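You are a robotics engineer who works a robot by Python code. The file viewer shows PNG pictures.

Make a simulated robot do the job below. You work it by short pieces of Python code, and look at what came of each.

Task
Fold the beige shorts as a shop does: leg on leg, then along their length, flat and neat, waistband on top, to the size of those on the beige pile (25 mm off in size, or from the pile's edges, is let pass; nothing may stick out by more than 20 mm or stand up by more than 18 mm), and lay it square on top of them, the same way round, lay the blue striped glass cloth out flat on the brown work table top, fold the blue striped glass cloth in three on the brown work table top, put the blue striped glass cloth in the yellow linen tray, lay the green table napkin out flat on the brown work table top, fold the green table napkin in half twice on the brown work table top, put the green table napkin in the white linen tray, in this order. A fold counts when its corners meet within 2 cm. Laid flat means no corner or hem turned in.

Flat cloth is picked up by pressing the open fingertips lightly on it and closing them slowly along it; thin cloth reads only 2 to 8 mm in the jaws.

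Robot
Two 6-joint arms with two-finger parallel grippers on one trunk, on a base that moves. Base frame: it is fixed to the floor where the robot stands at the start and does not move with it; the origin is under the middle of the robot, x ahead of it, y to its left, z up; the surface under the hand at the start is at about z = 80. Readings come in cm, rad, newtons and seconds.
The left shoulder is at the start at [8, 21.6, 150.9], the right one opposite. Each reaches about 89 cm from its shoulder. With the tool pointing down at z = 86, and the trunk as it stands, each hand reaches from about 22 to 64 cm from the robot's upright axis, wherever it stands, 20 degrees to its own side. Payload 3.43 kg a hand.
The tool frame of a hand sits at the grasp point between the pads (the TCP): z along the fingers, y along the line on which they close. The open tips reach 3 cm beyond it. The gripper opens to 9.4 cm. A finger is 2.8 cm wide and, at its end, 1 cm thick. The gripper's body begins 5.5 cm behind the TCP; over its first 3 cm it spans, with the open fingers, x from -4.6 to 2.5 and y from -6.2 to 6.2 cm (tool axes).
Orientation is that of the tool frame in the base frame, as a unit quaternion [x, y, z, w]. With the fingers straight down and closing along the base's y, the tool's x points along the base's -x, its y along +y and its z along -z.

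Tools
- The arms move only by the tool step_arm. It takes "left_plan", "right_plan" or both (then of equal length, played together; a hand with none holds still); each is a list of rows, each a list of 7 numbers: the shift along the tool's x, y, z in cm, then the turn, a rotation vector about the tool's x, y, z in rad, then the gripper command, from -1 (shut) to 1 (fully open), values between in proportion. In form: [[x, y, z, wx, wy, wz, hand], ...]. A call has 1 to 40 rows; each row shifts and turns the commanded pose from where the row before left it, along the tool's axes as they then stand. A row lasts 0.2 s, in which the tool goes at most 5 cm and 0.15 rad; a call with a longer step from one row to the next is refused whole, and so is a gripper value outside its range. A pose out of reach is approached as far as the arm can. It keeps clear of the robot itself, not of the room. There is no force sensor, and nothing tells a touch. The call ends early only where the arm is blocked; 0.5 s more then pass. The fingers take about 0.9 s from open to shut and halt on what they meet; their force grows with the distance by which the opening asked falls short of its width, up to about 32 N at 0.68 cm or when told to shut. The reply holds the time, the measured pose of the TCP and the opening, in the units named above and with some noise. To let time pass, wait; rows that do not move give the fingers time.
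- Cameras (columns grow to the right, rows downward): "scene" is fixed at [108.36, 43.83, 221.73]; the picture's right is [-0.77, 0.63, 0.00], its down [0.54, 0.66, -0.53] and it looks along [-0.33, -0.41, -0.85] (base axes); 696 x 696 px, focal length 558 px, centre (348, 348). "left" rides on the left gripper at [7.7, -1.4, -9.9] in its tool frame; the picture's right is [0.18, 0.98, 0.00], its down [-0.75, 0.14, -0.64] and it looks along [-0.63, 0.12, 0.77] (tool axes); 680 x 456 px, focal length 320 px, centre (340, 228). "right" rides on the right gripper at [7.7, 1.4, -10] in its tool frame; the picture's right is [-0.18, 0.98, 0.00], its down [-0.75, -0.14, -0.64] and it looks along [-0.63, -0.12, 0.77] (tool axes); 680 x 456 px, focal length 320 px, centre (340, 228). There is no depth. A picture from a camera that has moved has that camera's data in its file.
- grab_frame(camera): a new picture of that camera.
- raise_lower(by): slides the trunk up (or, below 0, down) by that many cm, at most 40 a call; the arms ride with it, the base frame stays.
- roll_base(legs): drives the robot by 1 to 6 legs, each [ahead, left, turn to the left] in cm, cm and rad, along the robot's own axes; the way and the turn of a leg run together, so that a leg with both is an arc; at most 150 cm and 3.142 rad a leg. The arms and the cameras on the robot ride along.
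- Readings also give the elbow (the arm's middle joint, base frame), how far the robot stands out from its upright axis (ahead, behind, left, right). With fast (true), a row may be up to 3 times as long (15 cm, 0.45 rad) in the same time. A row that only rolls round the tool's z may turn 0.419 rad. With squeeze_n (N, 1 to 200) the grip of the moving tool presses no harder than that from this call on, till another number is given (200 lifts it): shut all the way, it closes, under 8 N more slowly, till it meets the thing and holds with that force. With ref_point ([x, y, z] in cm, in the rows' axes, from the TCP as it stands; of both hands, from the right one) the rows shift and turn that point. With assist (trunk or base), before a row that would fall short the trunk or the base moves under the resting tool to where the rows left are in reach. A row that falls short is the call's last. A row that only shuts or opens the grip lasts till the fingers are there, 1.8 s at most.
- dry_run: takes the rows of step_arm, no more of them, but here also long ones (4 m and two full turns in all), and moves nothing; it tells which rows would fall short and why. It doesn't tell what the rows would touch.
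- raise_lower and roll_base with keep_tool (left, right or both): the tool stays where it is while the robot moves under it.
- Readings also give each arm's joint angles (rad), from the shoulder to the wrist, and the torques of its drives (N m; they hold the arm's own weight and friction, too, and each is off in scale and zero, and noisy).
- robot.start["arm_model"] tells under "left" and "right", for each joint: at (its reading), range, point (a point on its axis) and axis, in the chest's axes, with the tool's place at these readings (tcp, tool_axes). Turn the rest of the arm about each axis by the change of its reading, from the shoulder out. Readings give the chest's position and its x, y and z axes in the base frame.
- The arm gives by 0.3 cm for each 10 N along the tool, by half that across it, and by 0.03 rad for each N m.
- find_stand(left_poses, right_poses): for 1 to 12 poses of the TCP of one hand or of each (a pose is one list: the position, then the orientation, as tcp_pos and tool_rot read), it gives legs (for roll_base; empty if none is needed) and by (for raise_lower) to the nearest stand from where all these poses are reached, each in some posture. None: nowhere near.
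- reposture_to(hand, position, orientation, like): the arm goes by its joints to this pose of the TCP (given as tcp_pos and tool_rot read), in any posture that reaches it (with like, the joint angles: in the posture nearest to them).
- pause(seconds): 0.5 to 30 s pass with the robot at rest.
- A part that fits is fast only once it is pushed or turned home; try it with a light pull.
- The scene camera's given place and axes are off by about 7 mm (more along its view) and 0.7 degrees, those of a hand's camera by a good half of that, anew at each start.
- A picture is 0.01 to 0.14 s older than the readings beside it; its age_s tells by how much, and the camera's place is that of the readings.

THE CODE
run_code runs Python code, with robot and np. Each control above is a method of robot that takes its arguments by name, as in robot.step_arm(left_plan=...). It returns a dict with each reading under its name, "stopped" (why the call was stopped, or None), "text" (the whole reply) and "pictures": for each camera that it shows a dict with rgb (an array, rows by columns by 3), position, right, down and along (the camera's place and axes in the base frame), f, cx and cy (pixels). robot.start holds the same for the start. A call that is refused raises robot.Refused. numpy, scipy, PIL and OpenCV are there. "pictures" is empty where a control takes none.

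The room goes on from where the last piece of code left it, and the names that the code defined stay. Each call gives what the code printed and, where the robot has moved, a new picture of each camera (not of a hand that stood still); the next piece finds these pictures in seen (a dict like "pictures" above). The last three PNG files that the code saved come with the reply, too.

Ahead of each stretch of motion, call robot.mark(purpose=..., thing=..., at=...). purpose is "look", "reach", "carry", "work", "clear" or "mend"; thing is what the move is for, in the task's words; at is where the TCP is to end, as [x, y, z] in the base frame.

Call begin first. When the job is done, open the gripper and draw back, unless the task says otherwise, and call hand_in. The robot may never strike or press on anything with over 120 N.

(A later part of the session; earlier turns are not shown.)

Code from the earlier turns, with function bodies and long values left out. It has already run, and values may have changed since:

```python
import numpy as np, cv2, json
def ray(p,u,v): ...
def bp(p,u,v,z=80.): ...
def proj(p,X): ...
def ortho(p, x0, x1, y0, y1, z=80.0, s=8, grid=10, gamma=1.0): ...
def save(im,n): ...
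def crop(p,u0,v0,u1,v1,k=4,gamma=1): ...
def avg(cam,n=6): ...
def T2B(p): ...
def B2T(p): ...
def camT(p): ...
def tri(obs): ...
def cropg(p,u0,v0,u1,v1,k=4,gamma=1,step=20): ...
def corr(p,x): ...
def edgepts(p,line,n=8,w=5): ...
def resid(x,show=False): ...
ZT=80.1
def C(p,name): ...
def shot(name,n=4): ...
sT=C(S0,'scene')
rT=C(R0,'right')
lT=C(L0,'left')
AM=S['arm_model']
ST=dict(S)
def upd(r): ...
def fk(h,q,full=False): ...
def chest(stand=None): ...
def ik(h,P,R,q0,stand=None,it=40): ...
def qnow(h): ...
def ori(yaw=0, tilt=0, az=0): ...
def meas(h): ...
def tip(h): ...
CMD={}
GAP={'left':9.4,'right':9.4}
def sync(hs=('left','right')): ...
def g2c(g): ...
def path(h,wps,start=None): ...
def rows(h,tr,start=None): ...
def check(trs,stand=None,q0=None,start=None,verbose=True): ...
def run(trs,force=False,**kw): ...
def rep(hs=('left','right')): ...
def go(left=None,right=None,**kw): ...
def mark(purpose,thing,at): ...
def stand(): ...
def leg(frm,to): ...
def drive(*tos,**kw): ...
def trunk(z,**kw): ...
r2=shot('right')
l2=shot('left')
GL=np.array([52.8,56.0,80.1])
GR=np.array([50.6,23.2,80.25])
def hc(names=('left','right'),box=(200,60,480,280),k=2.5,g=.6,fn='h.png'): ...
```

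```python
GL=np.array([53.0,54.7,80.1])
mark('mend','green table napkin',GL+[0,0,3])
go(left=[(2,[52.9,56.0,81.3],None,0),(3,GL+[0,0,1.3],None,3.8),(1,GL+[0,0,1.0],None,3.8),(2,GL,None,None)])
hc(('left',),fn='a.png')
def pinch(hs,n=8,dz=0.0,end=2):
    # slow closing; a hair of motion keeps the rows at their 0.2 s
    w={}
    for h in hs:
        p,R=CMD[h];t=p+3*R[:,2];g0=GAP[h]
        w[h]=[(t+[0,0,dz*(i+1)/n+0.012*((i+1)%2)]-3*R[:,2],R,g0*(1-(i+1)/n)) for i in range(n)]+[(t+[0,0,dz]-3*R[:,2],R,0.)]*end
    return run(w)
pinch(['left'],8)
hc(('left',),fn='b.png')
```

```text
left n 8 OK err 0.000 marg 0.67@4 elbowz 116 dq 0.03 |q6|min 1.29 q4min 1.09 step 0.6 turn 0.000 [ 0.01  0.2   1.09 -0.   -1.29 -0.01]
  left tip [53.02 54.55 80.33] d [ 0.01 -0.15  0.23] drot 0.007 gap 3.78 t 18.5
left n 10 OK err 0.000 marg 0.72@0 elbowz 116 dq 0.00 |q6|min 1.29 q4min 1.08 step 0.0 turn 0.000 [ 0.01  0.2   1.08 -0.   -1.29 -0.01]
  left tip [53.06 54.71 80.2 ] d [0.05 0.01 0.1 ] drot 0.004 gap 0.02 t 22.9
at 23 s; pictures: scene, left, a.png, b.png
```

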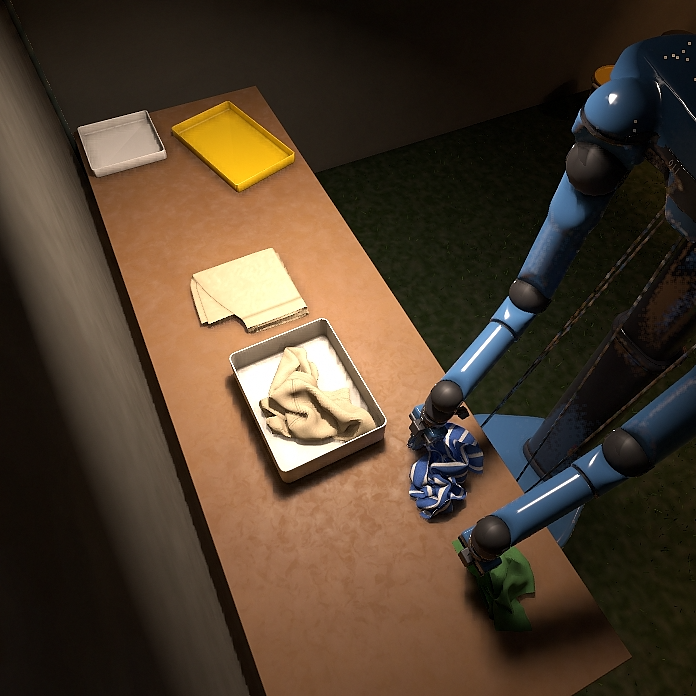

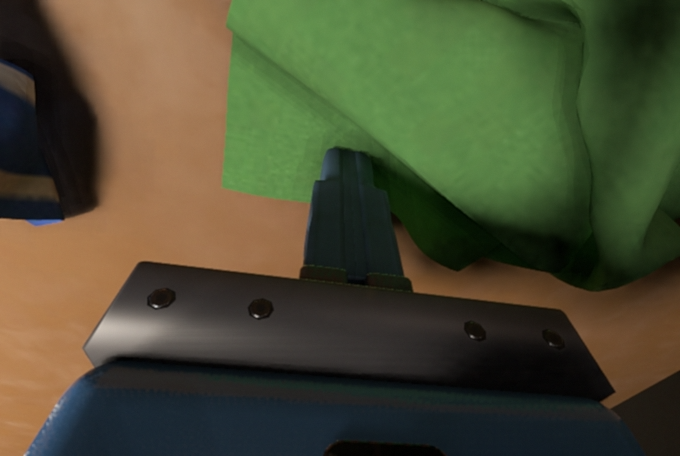

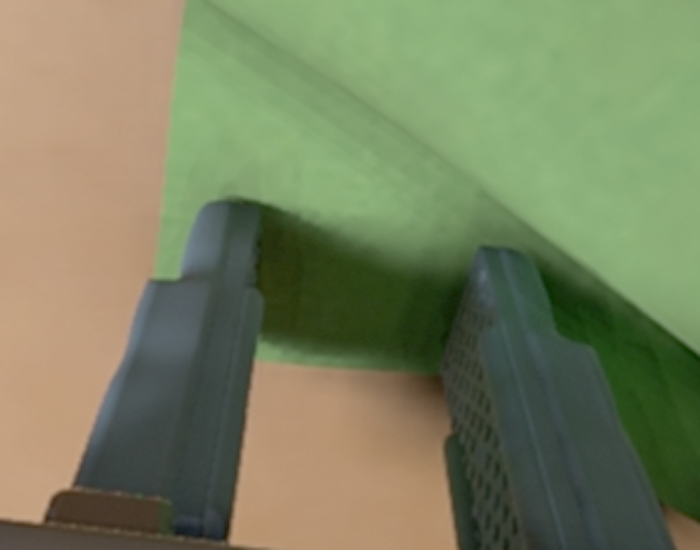

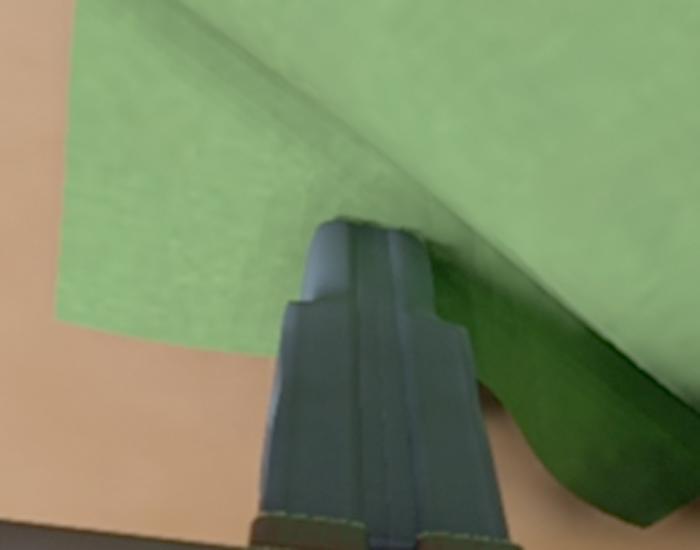

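```python
for h in('left','right'):
    print(h,meas(h)[1].round(4),CMD[h][1].round(4))
l3=shot('left')
print(bp(l3,223,187,ZT+.2))
save(ortho(l3,42,60,46,68,z=ZT+.2,s=40,grid=2,gamma=.55),'a.png')
```

```text
left [[-1.     -0.0021 -0.0022]
 [-0.0021  1.      0.0018]
 [ 0.0022  0.0018 -1.    ]] [[-1.     -0.004  -0.0062]
 [-0.0041  1.      0.0013]
 [ 0.0062  0.0013 -1.    ]]
right [[-9.693e-01 -6.200e-03  2.457e-01]
 [-6.100e-03  1.000e+00  1.200e-03]
 [-2.457e-01 -3.000e-04 -9.693e-01]] [[-9.709e-01 -4.000e-04  2.397e-01]
 [-0.000e+00  1.000e+00  1.800e-03]
 [-2.397e-01  1.700e-03 -9.709e-01]]
[54.25839204 49.563777   80.3       ]
at 23 s; pictures: a.png
```

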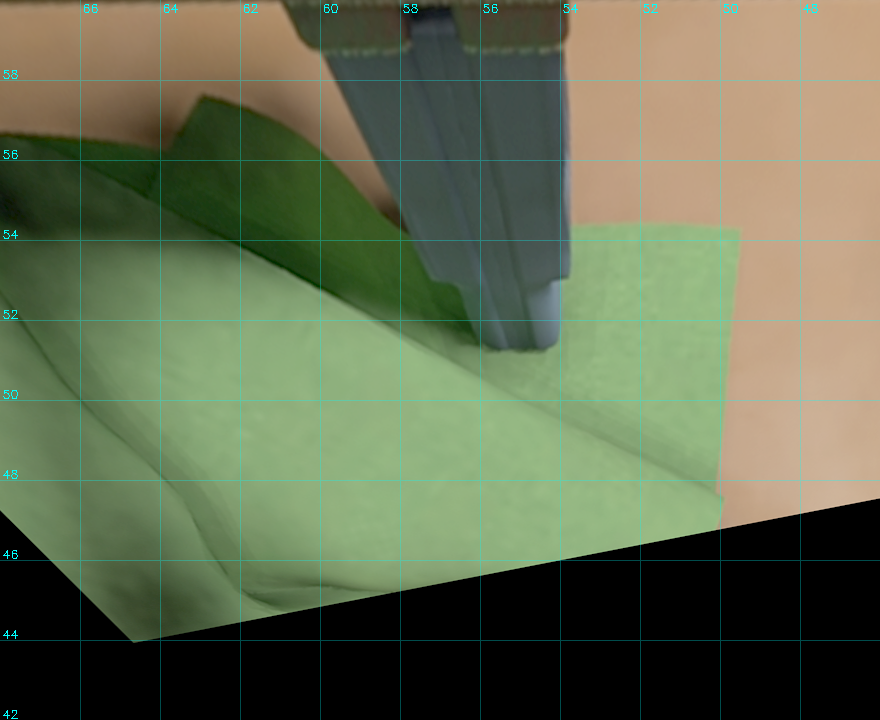

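```python
GL=np.array([53.2,53.0,79.87])
go(left=[(2,[53.1,54.4,81.3],None,0),(3,GL+[0,0,1.6],ori(),4.6),(1,GL+[0,0,1.2],None,4.6),(2,GL,None,None)])
print(ST['left_joint torques'])
ims=[crop(avg('left',3),200,60,480,280,2.5,.6)]
def squeeze(hs,g1,n=5,dz=0.0,end=0):
    w={}
    for h in hs:
        p,R=CMD[h];g0=GAP[h]
        w[h]=[(p+[0,0,dz*(i+1)/n+0.012*((n-1-i)%2)],R,g0+(g1-g0)*(i+1)/n) for i in range(n)]+[(p+[0,0,dz],R,g1)]*end
    return run(w)
squeeze(['left'],2.6,4)
ims.append(crop(avg('left',3),200,60,480,280,2.5,.6));save(np.hstack(ims),'a.png')
```

```text
left n 8 OK err 0.000 marg 0.67@2 elbowz 116 dq 0.04 |q6|min 1.28 q4min 1.07 step 0.7 turn 0.003 [-0.04  0.21  1.07  0.   -1.28  0.03]
  left tip [53.23 53.08 80.19] d [0.02 0.07 0.32] drot 0.007 gap 4.55 t 24.8
[-0.11, 7.63, 0.62, 3.8, 0.28, 0.23, 0.16]
left n 4 OK err 0.001 marg 0.74@0 elbowz 116 dq 0.00 |q6|min 1.27 q4min 1.06 step 0.0 turn 0.000 [-0.04  0.21  1.06  0.   -1.27  0.03]
  left tip [53.28 53.14 80.12] d [0.07 0.12 0.25] drot 0.009 gap 2.52 t 26.4
at 26 s; pictures: scene, left, a.png
```

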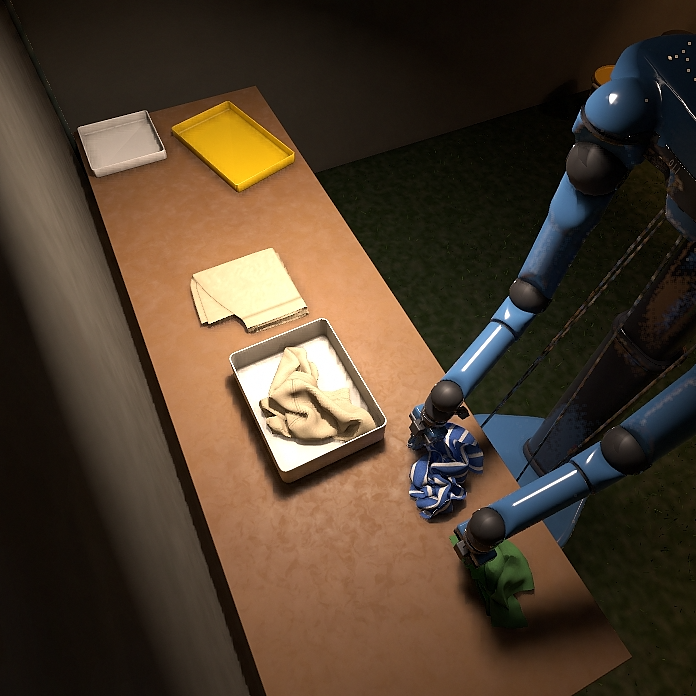

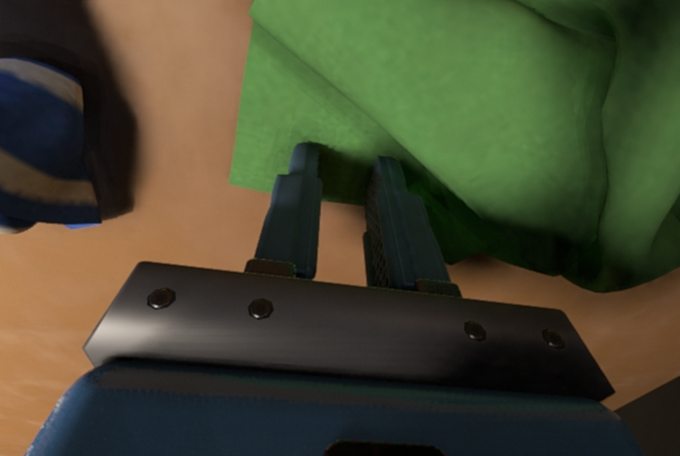

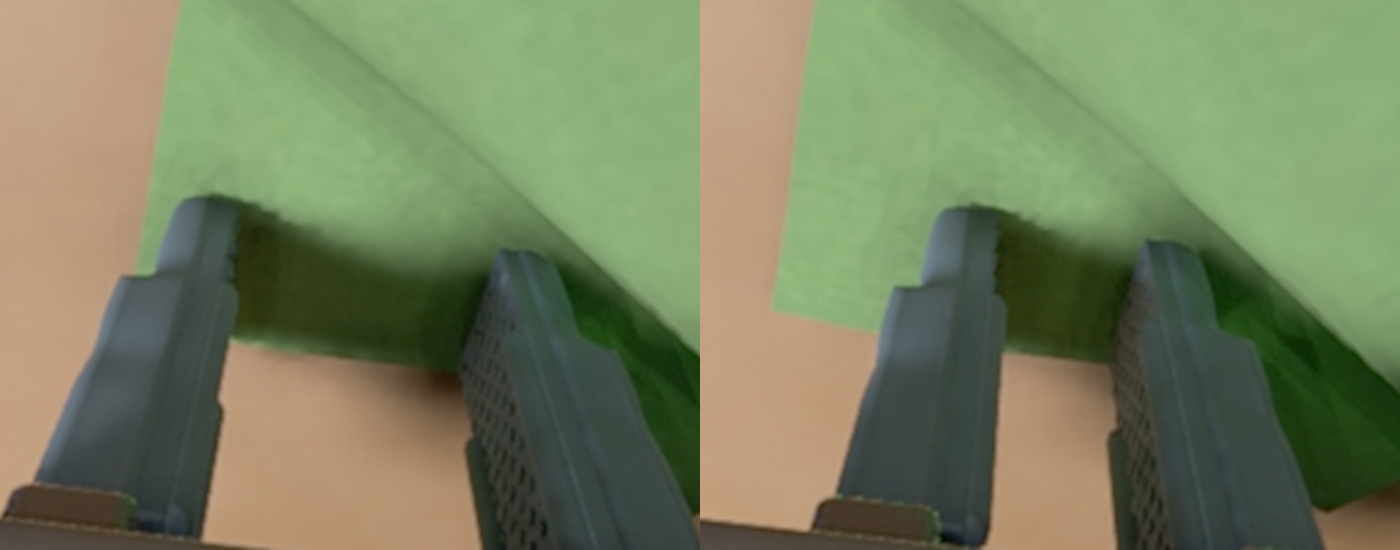

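```python
print(meas('left')[1].round(4),CMD['left'][1].round(4),ST['left_joint torques'],ST['left_joint angles'])
print(ik('left',*CMD['left'],qnow('left'))[0].round(3))
l4=shot('left',6)
save(crop(l4,220,90,480,280,5,.5),'a.png')
```

```text
[[-1.      0.0041  0.0053]
 [ 0.0041  1.      0.0066]
 [-0.0053  0.0067 -1.    ]] [[-1.  0.  0.]
 [ 0.  1.  0.]
 [ 0.  0. -1.]] [-0.23, 6.1, 0.59, 3.3, 0.81, 0.08, 0.05] [-0.038, 0.202, 0.0, 1.084, -0.009, -1.281, 0.031]
[-0.037  0.211  1.057  0.    -1.271  0.033]
at 26 s; pictures: a.png
```

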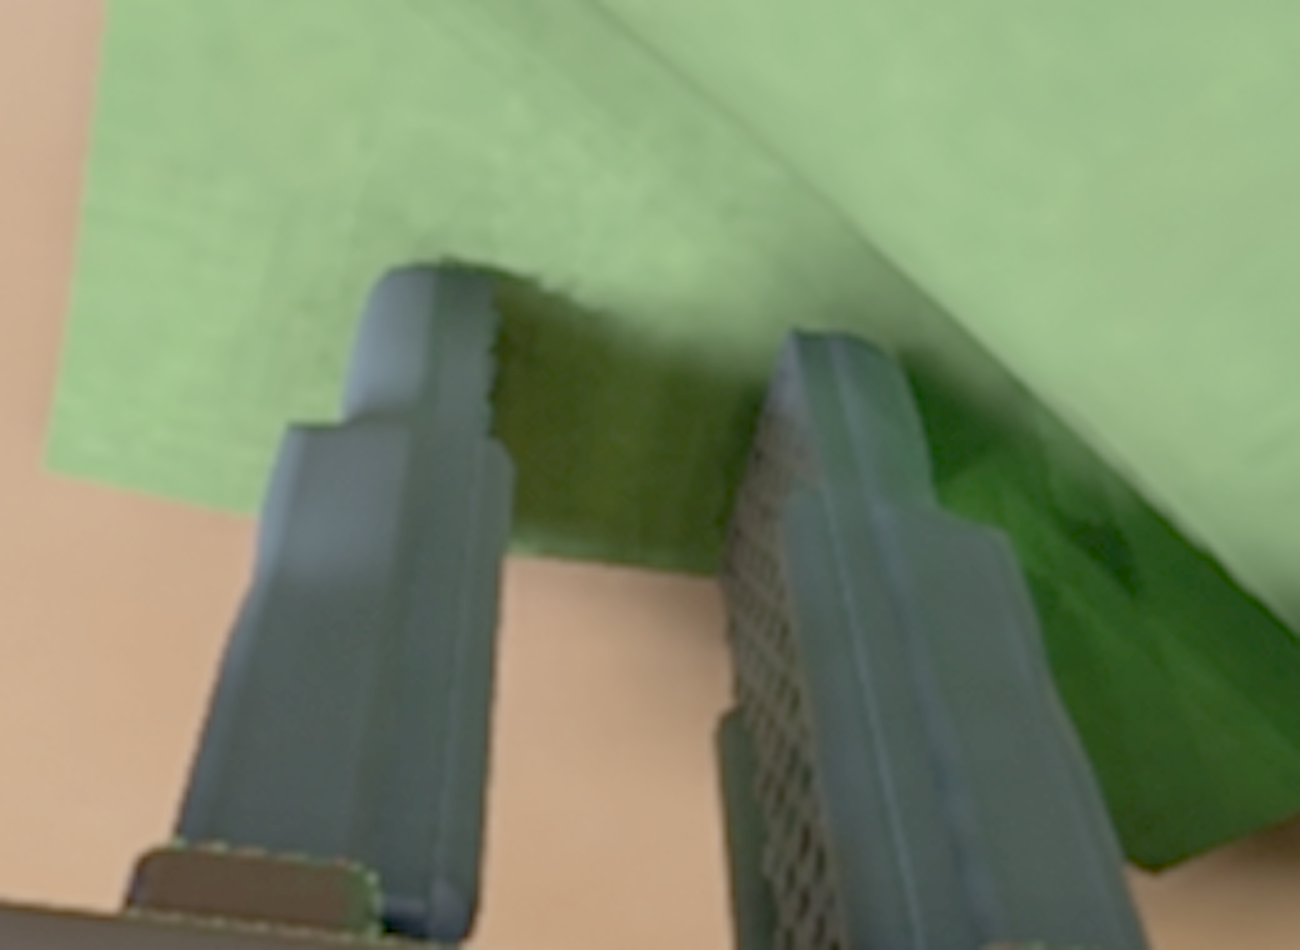

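```python
Rr=ori(0,2.0,90)   # fingers lean toward +Y: the -Y tip sinks
print(Rr[:,1])
go(left=[(3,[53.2,53.0,79.95],Rr,4.8),(1,[53.2,53.0,79.85],None,4.8)])
print(ST['left_joint torques'],meas('left')[1][:,1].round(4))
ims=[crop(avg('left',3),200,60,480,280,2.5,.6)]
squeeze(['left'],2.8,4)
print(ST['left_joint torques'],meas('left')[1][:,1].round(4))
ims.append(crop(avg('left',3),200,60,480,280,2.5,.6));save(np.hstack(ims),'a.png')
```

```text
[-3.73010871e-20  9.99390827e-01  3.48994967e-02]
left n 4 OK err 0.000 marg 0.73@2 elbowz 116 dq 0.01 |q6|min 1.27 q4min 1.05 step 0.1 turn 0.014 [-0.06  0.21  1.05 -0.04 -1.27  0.06]
  left tip [53.31 53.16 80.15] d [0.09 0.18 0.3 ] drot 0.012 gap 4.72 t 27.4
[-0.15, 5.77, -0.11, 3.18, 0.27, -0.14, 0.04] [0.     0.9996 0.0272]
left n 4 OK err 0.001 marg 0.74@0 elbowz 116 dq 0.00 |q6|min 1.27 q4min 1.06 step 0.0 turn 0.000 [-0.06  0.21  1.06 -0.04 -1.27  0.07]
  left tip [53.26 53.05 80.19] d [0.05 0.07 0.34] drot 0.005 gap 2.66 t 29.4
[0.49, 6.4, 0.44, 3.6, -0.12, -0.12, 0.13] [-0.0019  0.9995  0.0305]
at 29 s; pictures: scene, a.png
```

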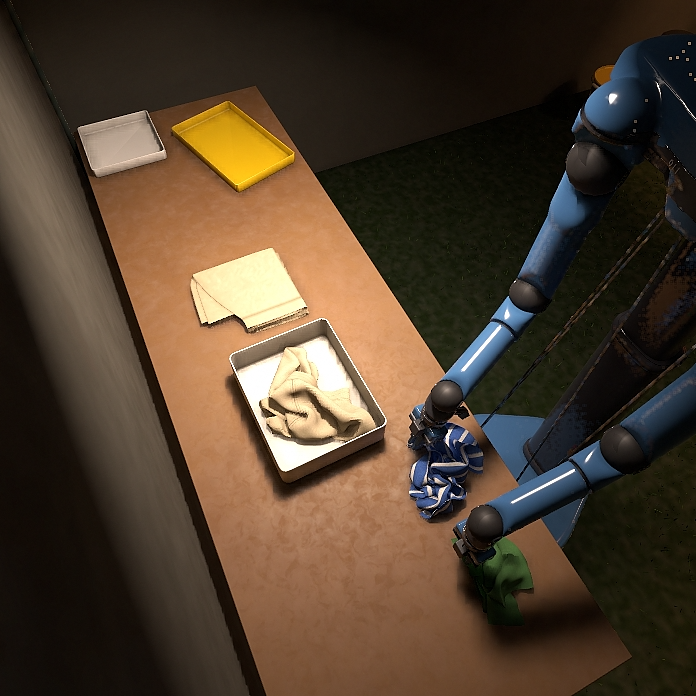

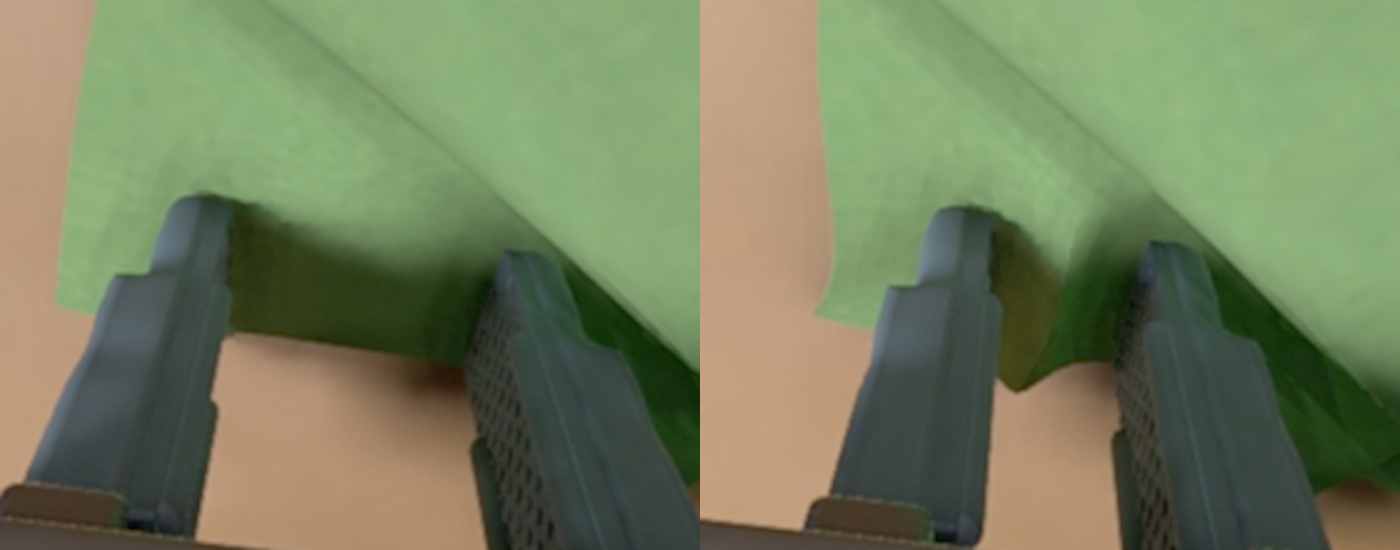

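```python
squeeze(['left'],0,5,dz=0.15,end=1)
hc(('left',),fn='a.png')
if ST['left_finger_gap']>0.1:
    mark('carry','blue striped glass cloth and green table napkin (aside, to clear the work area)',[46,55,118])
    go(left=[(3,[52,54,86],ori(),None),(9,[47,56,116],ori(0,42,0),None)],right=[(3,[49.5,23,86],None,None),(9,[46,14,124],ori(0,55,0),None)])
```

```text
left n 6 OK err 0.001 marg 0.73@3 elbowz 116 dq 0.00 |q6|min 1.28 q4min 1.06 step 0.0 turn 0.000 [-0.06  0.21  1.07 -0.04 -1.28  0.06]
  left tip [53.27 53.03 80.21] d [0.05 0.03 0.21] drot 0.009 gap 0.2 t 32.2
left n 12 BAD err 0.001 marg -0.04@11 elbowz 114 dq 0.19 |q6|min 1.32 q4min 1.14 step 4.5 turn 0.099 [ 0.09 -0.32  2.61  0.06 -1.56 -0.07]
right n 12 BAD err 0.000 marg -0.23@11 elbowz 114 dq 0.20 |q6|min 1.12 q4min 1.34 step 5.8 turn 0.099 [-0.2  -0.36  2.8  -0.17 -1.49  0.13]
Traceback (most recent call last):
  File "code20", line 6, in <module>
    go(left=[(3,[52,54,86],ori(),None),(9,[47,56,116],ori(0,42,0),None)],right=[(3,[49.5,23,86],None,None),(9,[46,14,124],ori(0,55,0),None)])
    ~~^^^^^^^^^^^^^^^^^^^^^^^^^^^^^^^^^^^^^^^^^^^^^^^^^^^^^^^^^^^^^^^^^^^^^^^^^^^^^^^^^^^^^^^^^^^^^^^^^^^^^^^^^^^^^^^^^^^^^^^^^^^^^^^^^^^^^^^
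  File "code8", line 101, in go
    trs={h:path(h,w) for h,w in(('left',left),('right',right)) if w is not None};return run(trs,**kw)
                                                                                        ~~~^^^^^^^^^^
  File "code8", line 88, in run
    if not check(trs) and not force: raise Exception('not reachable')
                                     ^^^^^^^^^^^^^^^^^^^^^^^^^^^^^^^^
Exception: not reachable
at 32 s; pictures: scene, left, a.png
```

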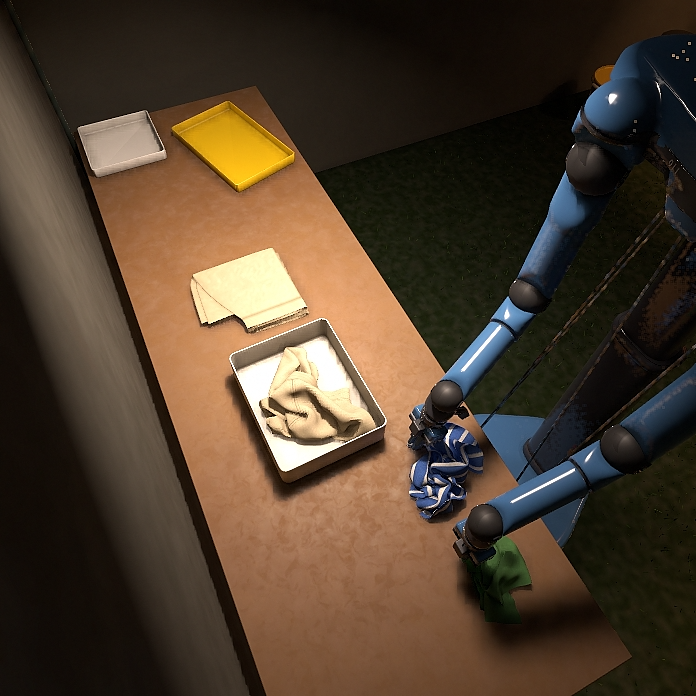

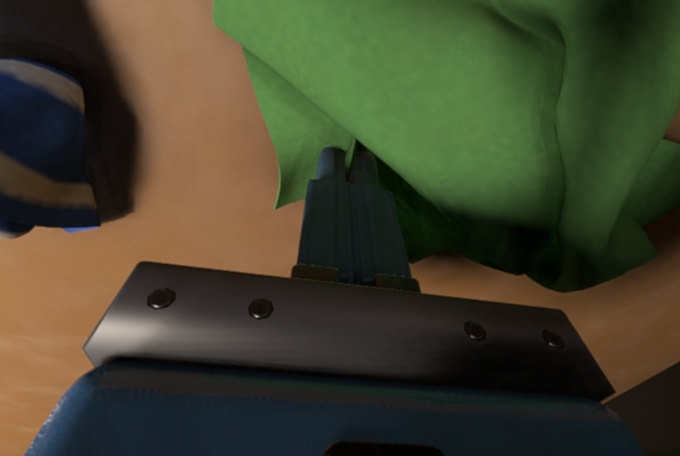

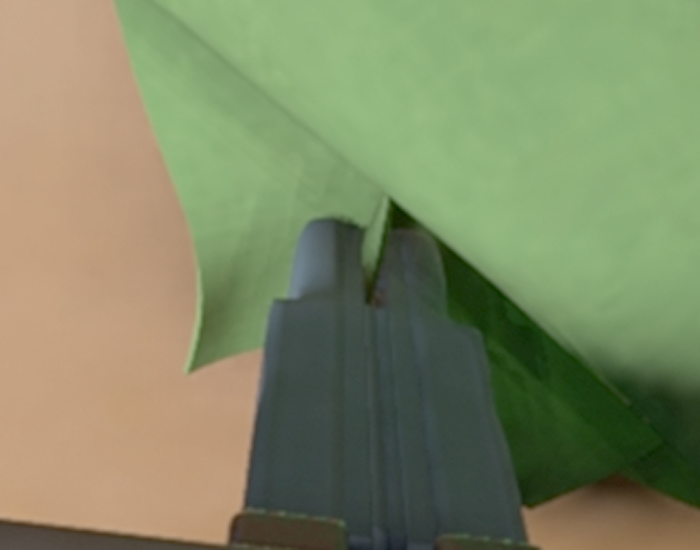

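```python
# planar table: feasible forward tilt range for tip at horizontal distance d from shoulder, dz below shoulder
m=AM['left'];P=np.array(m['point']);L1=np.linalg.norm(P[3]-P[1]);L2=np.linalg.norm(P[5]-P[3]);print(L1,L2)
def planar(d,dz,t):
    w=np.array([d-23.5*np.sin(t),dz-23.5*np.cos(t)]);r=np.linalg.norm(w)
    c=(r*r-L1**2-L2**2)/(2*L1*L2)
    if c>0.97 or c<np.cos(2.48): return False
    e=np.arccos(c);q2=np.arctan2(w[0],w[1])-np.arctan2(L2*np.sin(e),L1+L2*np.cos(e))
    return abs(t-(q2+e))<1.95 and -1.1<q2<2.1
ds=range(20,90,6);print('dz  ',' '.join('%9d'%d for d in ds))
for dz in(71,61,51,46,41,36,31,25,20,10,0,-10):
    o=[]
    for d in ds:
        ts=[t for t in range(-60,125,2) if planar(d,dz,np.radians(t))]
        o.append('%4d..%3d'%(ts[0],ts[-1]) if ts else '        -')
    print('%3d '%dz,' '.join(o))
print(fk('left',[0,0,0,0,0,0],True)[2].round(2))
```

```text
36.42772295930669 31.974860437537487
dz          20        26        32        38        44        50        56        62        68        74        80        86
 71   -50.. 82  -42.. 82  -32.. 80  -20.. 78  -10.. 72    4.. 66   26.. 52         -         -         -         -         -
 61   -28..106  -30..106  -50..104  -38..102  -26.. 98  -14.. 92    0.. 86   16.. 76   46.. 50         -         -         -
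 51    -6..124   -4..124   -6..124   -8..124  -40..122  -26..116  -14..108    0..100   16.. 90   38.. 72         -         -
 46     2..124    4..124    4..124    4..124    0..124  -32..124  -18..120   -4..110   10..100   28.. 88         -         -
 41    10..124   14..124   14..124   14..124   10..124    4..124  -22..124   -8..120    6..110   24.. 98   46.. 80         -
 36    56..124   52..124   24..124   22..124   20..124   14..124    4..124  -10..124    4..120   20..108   38.. 92         -
 31    88..124   70..124   62..124   32..124   28..124   24..124   16..124  -12..124    2..124   18..118   34..102         -
 25   102..124   84..124   80..124   42..124   38..124   34..124   26..124  -14..124    2..124   16..124   32..112   56.. 92
 20   110..124   98..124   94..124   84..124   46..124   42..124   34..124   24..124    2..124   16..124   32..120   52..102
 10   124..124  122..124  116..124  108..124   62..124   56..124   48..124   38..124    4..124   18..124   34..124   52..114
  0          -         -         -  124..124  108..124   70..124   60..124   50..124   12..124   26..124   40..124   56..124
-10          -         -         -         -   88..124   78..124   68..124   56..124   22..124   34..124   48..124   66..124
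[[ 7.960e+00  2.156e+01  1.021e+01]
 [ 7.960e+00  2.156e+01  2.000e-02]
 [ 1.167e+01  2.156e+01 -3.622e+01]
 [ 7.970e+00  2.156e+01 -4.638e+01]
 [ 7.980e+00  2.156e+01 -6.798e+01]
 [ 7.980e+00  2.157e+01 -7.498e+01]]
at 32 s; pictures: none, as the robot has not moved
```

```python
def planar(d,dz,t):
    w=np.array([d-23.5*np.sin(t),dz-23.5*np.cos(t)]);r=np.linalg.norm(w)
    c=(r*r-L1**2-L2**2)/(2*L1*L2)
    if c>0.97 or c<np.cos(2.52-.218): return False
    e=np.arccos(c);q2=np.arctan2(w[0],w[1])-np.arctan2(L2*np.sin(e),L1+L2*np.cos(e))
    return abs(t-(q2+e+.116))<1.96 and -1.0<q2<2.2
ds=range(20,90,6);print('dz  ',' '.join('%9d'%d for d in ds))
for dz in(71,61,51,46,41,36,31,25,20,10,0,-10):
    o=[]
    for d in ds:
        ts=[t for t in range(-60,125,2) if planar(d,dz,np.radians(t))]
        o.append('%4d..%3d'%(ts[0],ts[-1]) if ts else '        -')
    print('%3d '%dz,' '.join(o))
wl=[(3,[52,54,86],ori(),None),(9,[50,55,116],ori(0,38,0),None)];wr=[(3,[49.5,22.5,86],None,None),(9,[47,0,118],ori(-10,46,-10),None)]
check({'left':path('left',wl),'right':path('right',wr)})
```

```text
dz          20        26        32        38        44        50        56        62        68        74        80        86
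 71   -50.. 82  -42.. 82  -32.. 80  -20.. 78  -10.. 72    4.. 66   26.. 52         -         -         -         -         -
 61   -20..106  -20..106  -50..104  -38..102  -26.. 98  -14.. 92    0.. 86   16.. 76   46.. 50         -         -         -
 51    -2..124    0..124    2..124    0..124   -4..122  -26..116  -14..108    0..100   16.. 90   38.. 72         -         -
 46     6..124   10..124   10..124   10..124    8..124    0..124  -18..120   -4..110   10..100   28.. 88         -         -
 41    58..124   56..124   20..124   18..124   16..124   12..124  -22..124   -8..120    6..110   24.. 98   46.. 80         -
 36    92..124   70..124   66..124   28..124   26..124   22..124   14..124  -10..124    4..120   20..108   38.. 92         -
 31   102..124   84..124   80..124   72..124   34..124   30..124   24..124   12..124    2..124   18..118   34..102         -
 25   112..124   98..124   96..124   88..124   44..124   40..124   34..124   24..124    2..124   16..124   32..112   56.. 92
 20   118..124  110..124  108..124  100..124   90..124   46..124   40..124   32..124    2..124   16..124   32..120   52..102
 10          -         -         -  122..124  110..124   62..124   54..124   46..124   32..124   18..124   34..124   52..114
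  0          -         -         -         -         -  108..124   66..124   56..124   42..124   26..124   40..124   56..124
-10          -         -         -         -         -   84..124   74..124   64..124   48..124   34..124   48..124   66..124
left n 12 OK err 0.001 marg 0.04@11 elbowz 114 dq 0.18 |q6|min 1.32 q4min 1.14 step 4.5 turn 0.090 [ 0.03 -0.16  2.52  0.02 -1.7  -0.02]
right n 12 BAD err 0.000 marg -0.04@11 elbowz 114 dq 0.18 |q6|min 1.12 q4min 1.35 step 5.9 turn 0.081 [ 0.44 -0.27  2.61  0.19 -1.55 -0.19]
at 32 s; pictures: none, as the robot has not moved
```

```python
wl=[(3,[52,54,86],ori(),None),(11,[51,50,117],ori(-5,39,-5),None)];wr=[(3,[49,22,86],None,None),(11,[45,-12,116],ori(-30,40,-33),None)]
go(left=wl,right=wr)
```

```text
left n 14 OK err 0.001 marg 0.05@13 elbowz 114 dq 0.15 |q6|min 1.32 q4min 1.14 step 3.8 turn 0.076 [-0.13 -0.12  2.51 -0.02 -1.72  0.03]
right n 14 OK err 0.000 marg 0.10@13 elbowz 114 dq 0.15 |q6|min 1.12 q4min 1.35 step 5.6 turn 0.079 [ 0.66 -0.13  2.47  0.05 -1.65 -0.11]
Traceback (most recent call last):
  File "code23", line 3, in <module>
    go(left=wl,right=wr)
    ~~^^^^^^^^^^^^^^^^^^
  File "code8", line 101, in go
    trs={h:path(h,w) for h,w in(('left',left),('right',right)) if w is not None};return run(trs,**kw)
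                                                                                        ~~~^^^^^^^^^^
  File "code8", line 91, in run
    r=upd(robot.step_arm(**{h+'_plan':rows(h,tr[i:i+40]) for h,tr in trs.items()},**kw))
          ~~~~~~~~~~~~~~^^^^^^^^^^^^^^^^^^^^^^^^^^^^^^^^^^^^^^^^^^^^^^^^^^^^^^^^^^^^^^^
Refused: row 7 steps farther than a row can; nothing moved
at 32 s; pictures: scene
```

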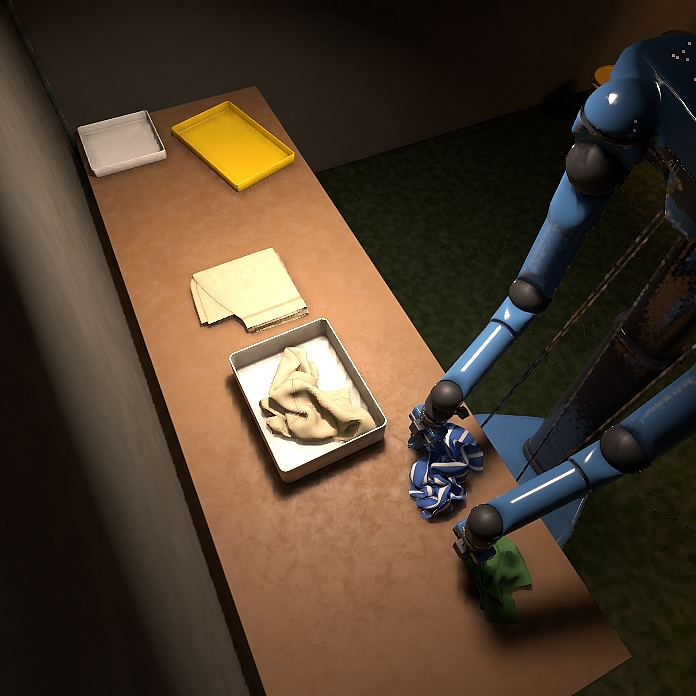

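```python
def mk(ws,vmax=4.8,wmax=.145,start=None):
    k=1.0
    while True:
        trs={}
        for h,w in ws.items():
            cs=np.round(np.cumsum([a[0] for a in w])*k).astype(int);ns=np.diff(np.r_[0,cs])
            trs[h]=path(h,[(int(n),)+tuple(a[1:]) for n,a in zip(ns,w)],start[h] if start else None)
        rw=np.vstack([rows(h,t,start[h] if start else None) for h,t in trs.items()])
        if np.linalg.norm(rw[:,:3],axis=1).max()<=vmax and np.linalg.norm(rw[:,3:6],axis=1).max()<=wmax: return trs
        k*=1.05
def go(left=None,right=None,vmax=4.8,**kw):
    return run(mk({h:w for h,w in(('left',left),('right',right)) if w is not None},vmax),**kw)
go(left=wl,right=wr)
```

```text
left n 16 OK err 0.001 marg 0.05@15 elbowz 114 dq 0.13 |q6|min 1.33 q4min 1.14 step 3.2 turn 0.064 [-0.13 -0.12  2.51 -0.02 -1.72  0.03]
right n 16 OK err 0.000 marg 0.10@15 elbowz 114 dq 0.13 |q6|min 1.13 q4min 1.35 step 4.7 turn 0.067 [ 0.66 -0.13  2.47  0.05 -1.65 -0.11]
  left tip [ 50.9   50.17 116.84] d [-0.11  0.16 -0.17] drot 0.006 gap 0.2 t 35.9
  right tip [ 44.56 -12.   115.96] d [-0.43  0.01 -0.04] drot 0.004 gap 0.18 t 35.9
at 36 s; pictures: scene, right, left
```

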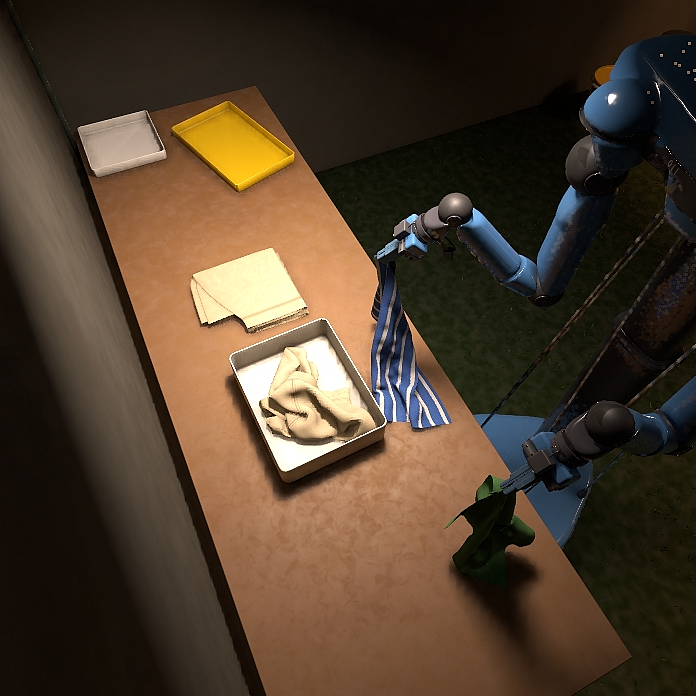

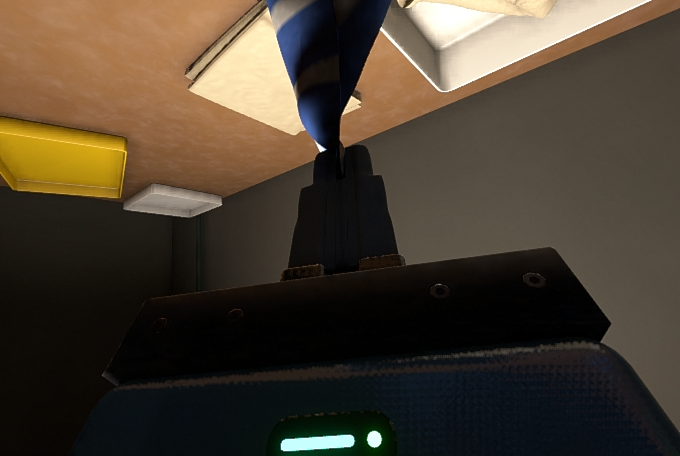

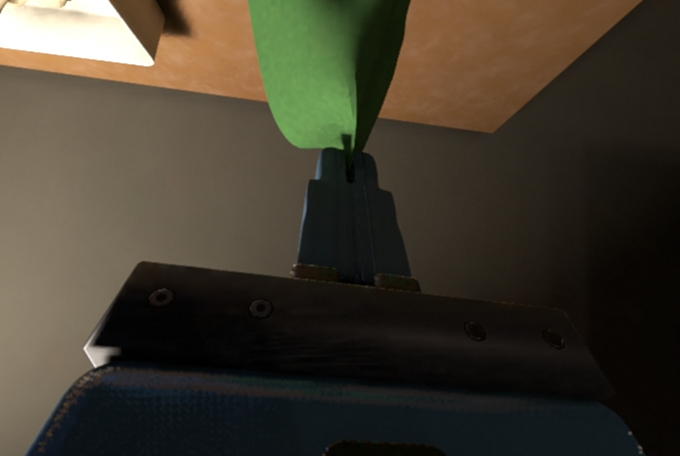

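```python
sync()
r=drive((2.5,-14,0));rep()
```

```text
drive [[-2.61, -46.72, -0.0]] stopped None stand [  2.8 -13.8] 0.4 deg z 150.8 dt 6.9
  left tip [ 48.53   3.91 116.78] d [0. 0. 0.] drot 0.000 gap 0.2 t 42.8
  right tip [ 42.4  -58.22 115.88] d [0. 0. 0.] drot 0.000 gap 0.18 t 42.8
at 43 s; pictures: scene, right, left
```

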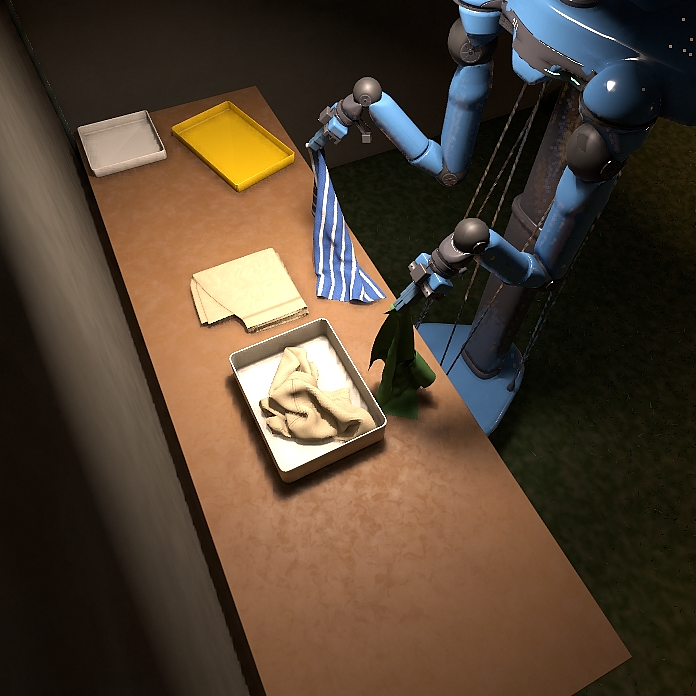

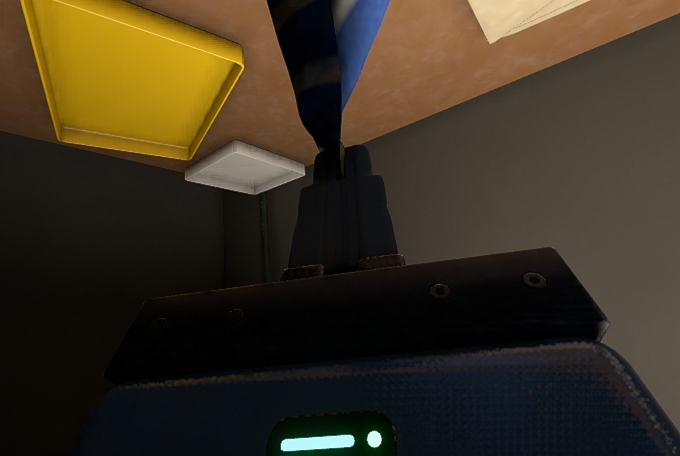

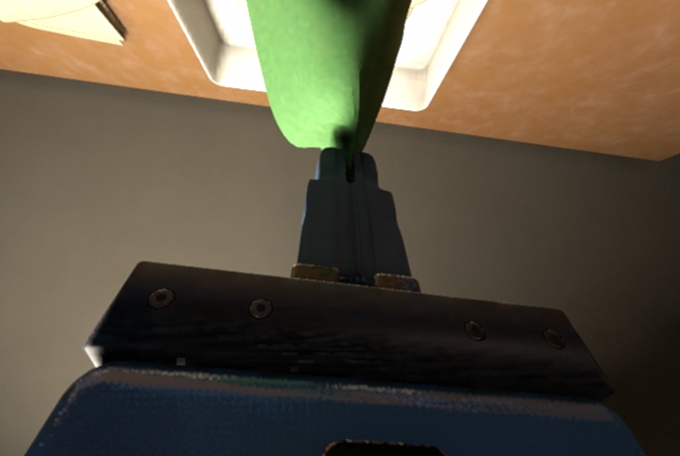

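```python
wl=[(9,[43.5,-17,88],ori(-10,15,-40),None),(3,[43,-23,81.3],ori(-10,10,-45),None)]
wr=[(9,[43,-73,88],ori(-35,25,-50),None),(3,[43.5,-79,81.3],ori(-35,22,-55),None)]
go(left=wl,right=wr)
mark('clear','blue striped glass cloth and green table napkin',[43,-23,92])
go(left=[(3,[43,-23,81.8],None,4),(4,[44,-21,90],None,5)],right=[(3,[43.5,-79,81.8],None,4),(4,[43.5,-77,90],None,5)])
```

```text
left n 13 OK err 0.000 marg 0.06@0 elbowz 114 dq 0.19 |q6|min 1.14 q4min 1.11 step 4.7 turn 0.058 [-0.77  0.2   1.11  0.01 -1.14  0.58]
right n 13 OK err 0.000 marg 0.10@0 elbowz 114 dq 0.26 |q6|min 0.77 q4min 0.74 step 4.2 turn 0.036 [ 0.93  0.42  0.74 -0.02 -0.77 -0.3 ]
  left tip [ 42.88 -22.9   81.49] d [-0.15  0.1   0.19] drot 0.010 gap 0.2 t 48.8
  right tip [ 43.44 -79.03  81.46] d [-0.06 -0.03  0.16] drot 0.003 gap 0.18 t 48.8
left n 7 OK err 0.001 marg 0.56@6 elbowz 115 dq 0.13 |q6|min 1.14 q4min 1.11 step 2.9 turn 0.000 [-0.71  0.13  1.49  0.01 -1.44  0.53]
right n 7 OK err 0.000 marg 0.69@0 elbowz 117 dq 0.19 |q6|min 0.77 q4min 0.72 step 2.9 turn 0.000 [ 0.9   0.26  1.27 -0.03 -1.15 -0.28]
  left tip [ 43.84 -20.91  89.88] d [-0.17  0.09 -0.12] drot 0.004 gap 4.99 t 51.2
  right tip [ 43.35 -76.89  89.97] d [-0.15  0.1  -0.03] drot 0.006 gap 5.03 t 51.2
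at 51 s; pictures: scene, right, left
```

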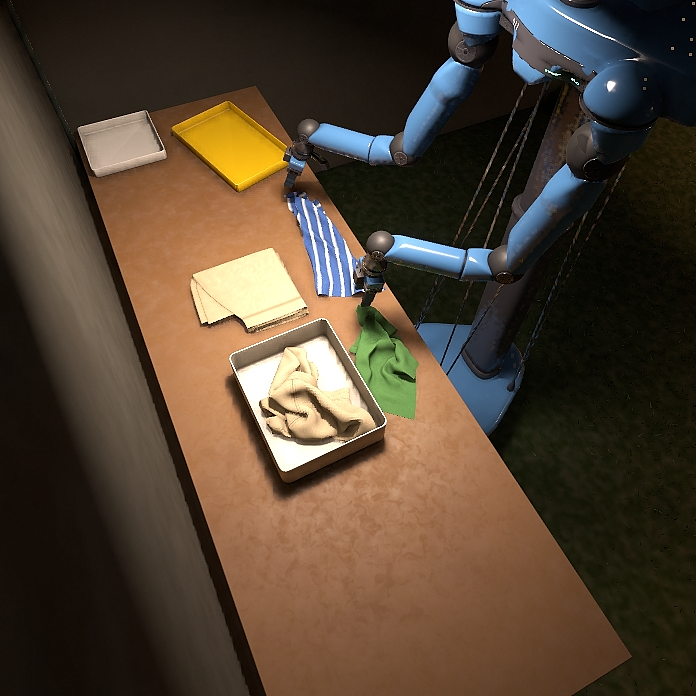

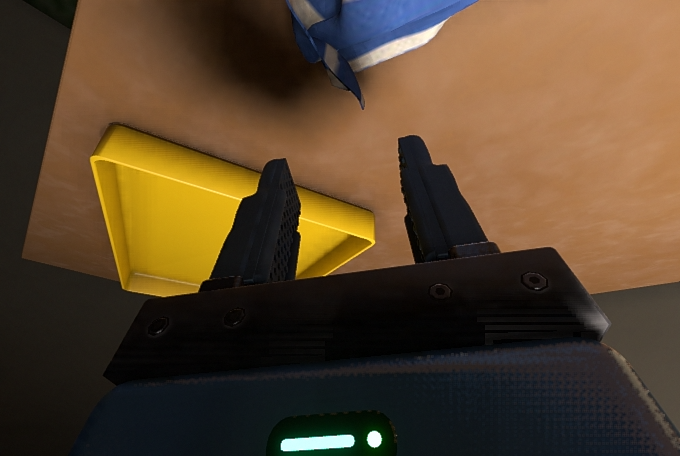

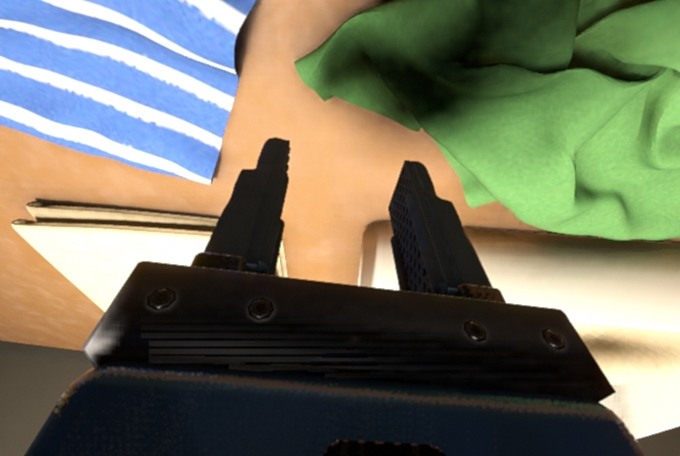

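```python
sync()
GA=np.array([61.3,1.2,80.6])
mark('reach','beige shorts (end of the waistband)',GA+[0,0,3])
wl=[(5,[52,-9,97],ori(-12,6,-10),5.5),(4,GA+[-.3,-.3,14],ori(-12,4,-8),6),(3,GA+[0,0,7],None,6)]
wr=[(5,[46,-62,99],ori(-20,25,-30),6),(7,[52,-44,107],ori(0,30,-5),7)]
go(left=wl,right=wr)
l5=shot('left');r5=shot('right')
save(cropg(l5,140,0,560,280,3,1.2),'a.png')
save(ortho(l5,52,74,-12,14,z=82,s=35,grid=2,gamma=1.2),'b.png')
```

```text
left n 12 OK err 0.001 marg 0.29@4 elbowz 115 dq 0.13 |q6|min 1.34 q4min 0.97 step 4.4 turn 0.026 [-0.14  0.44  0.97  0.   -1.34 -0.08]
right n 12 OK err 0.000 marg 0.40@11 elbowz 114 dq 0.16 |q6|min 1.18 q4min 1.34 step 4.5 turn 0.066 [ 0.27 -0.07  2.17  0.09 -1.58 -0.24]
  left tip [61.24  1.21 87.64] d [-0.07  0.02  0.04] drot 0.006 gap 6.02 t 54.1
  right tip [ 52.16 -43.95 106.88] d [ 0.15  0.07 -0.13] drot 0.009 gap 6.99 t 54.1
at 54 s; pictures: scene, right, left, a.png, b.png
```

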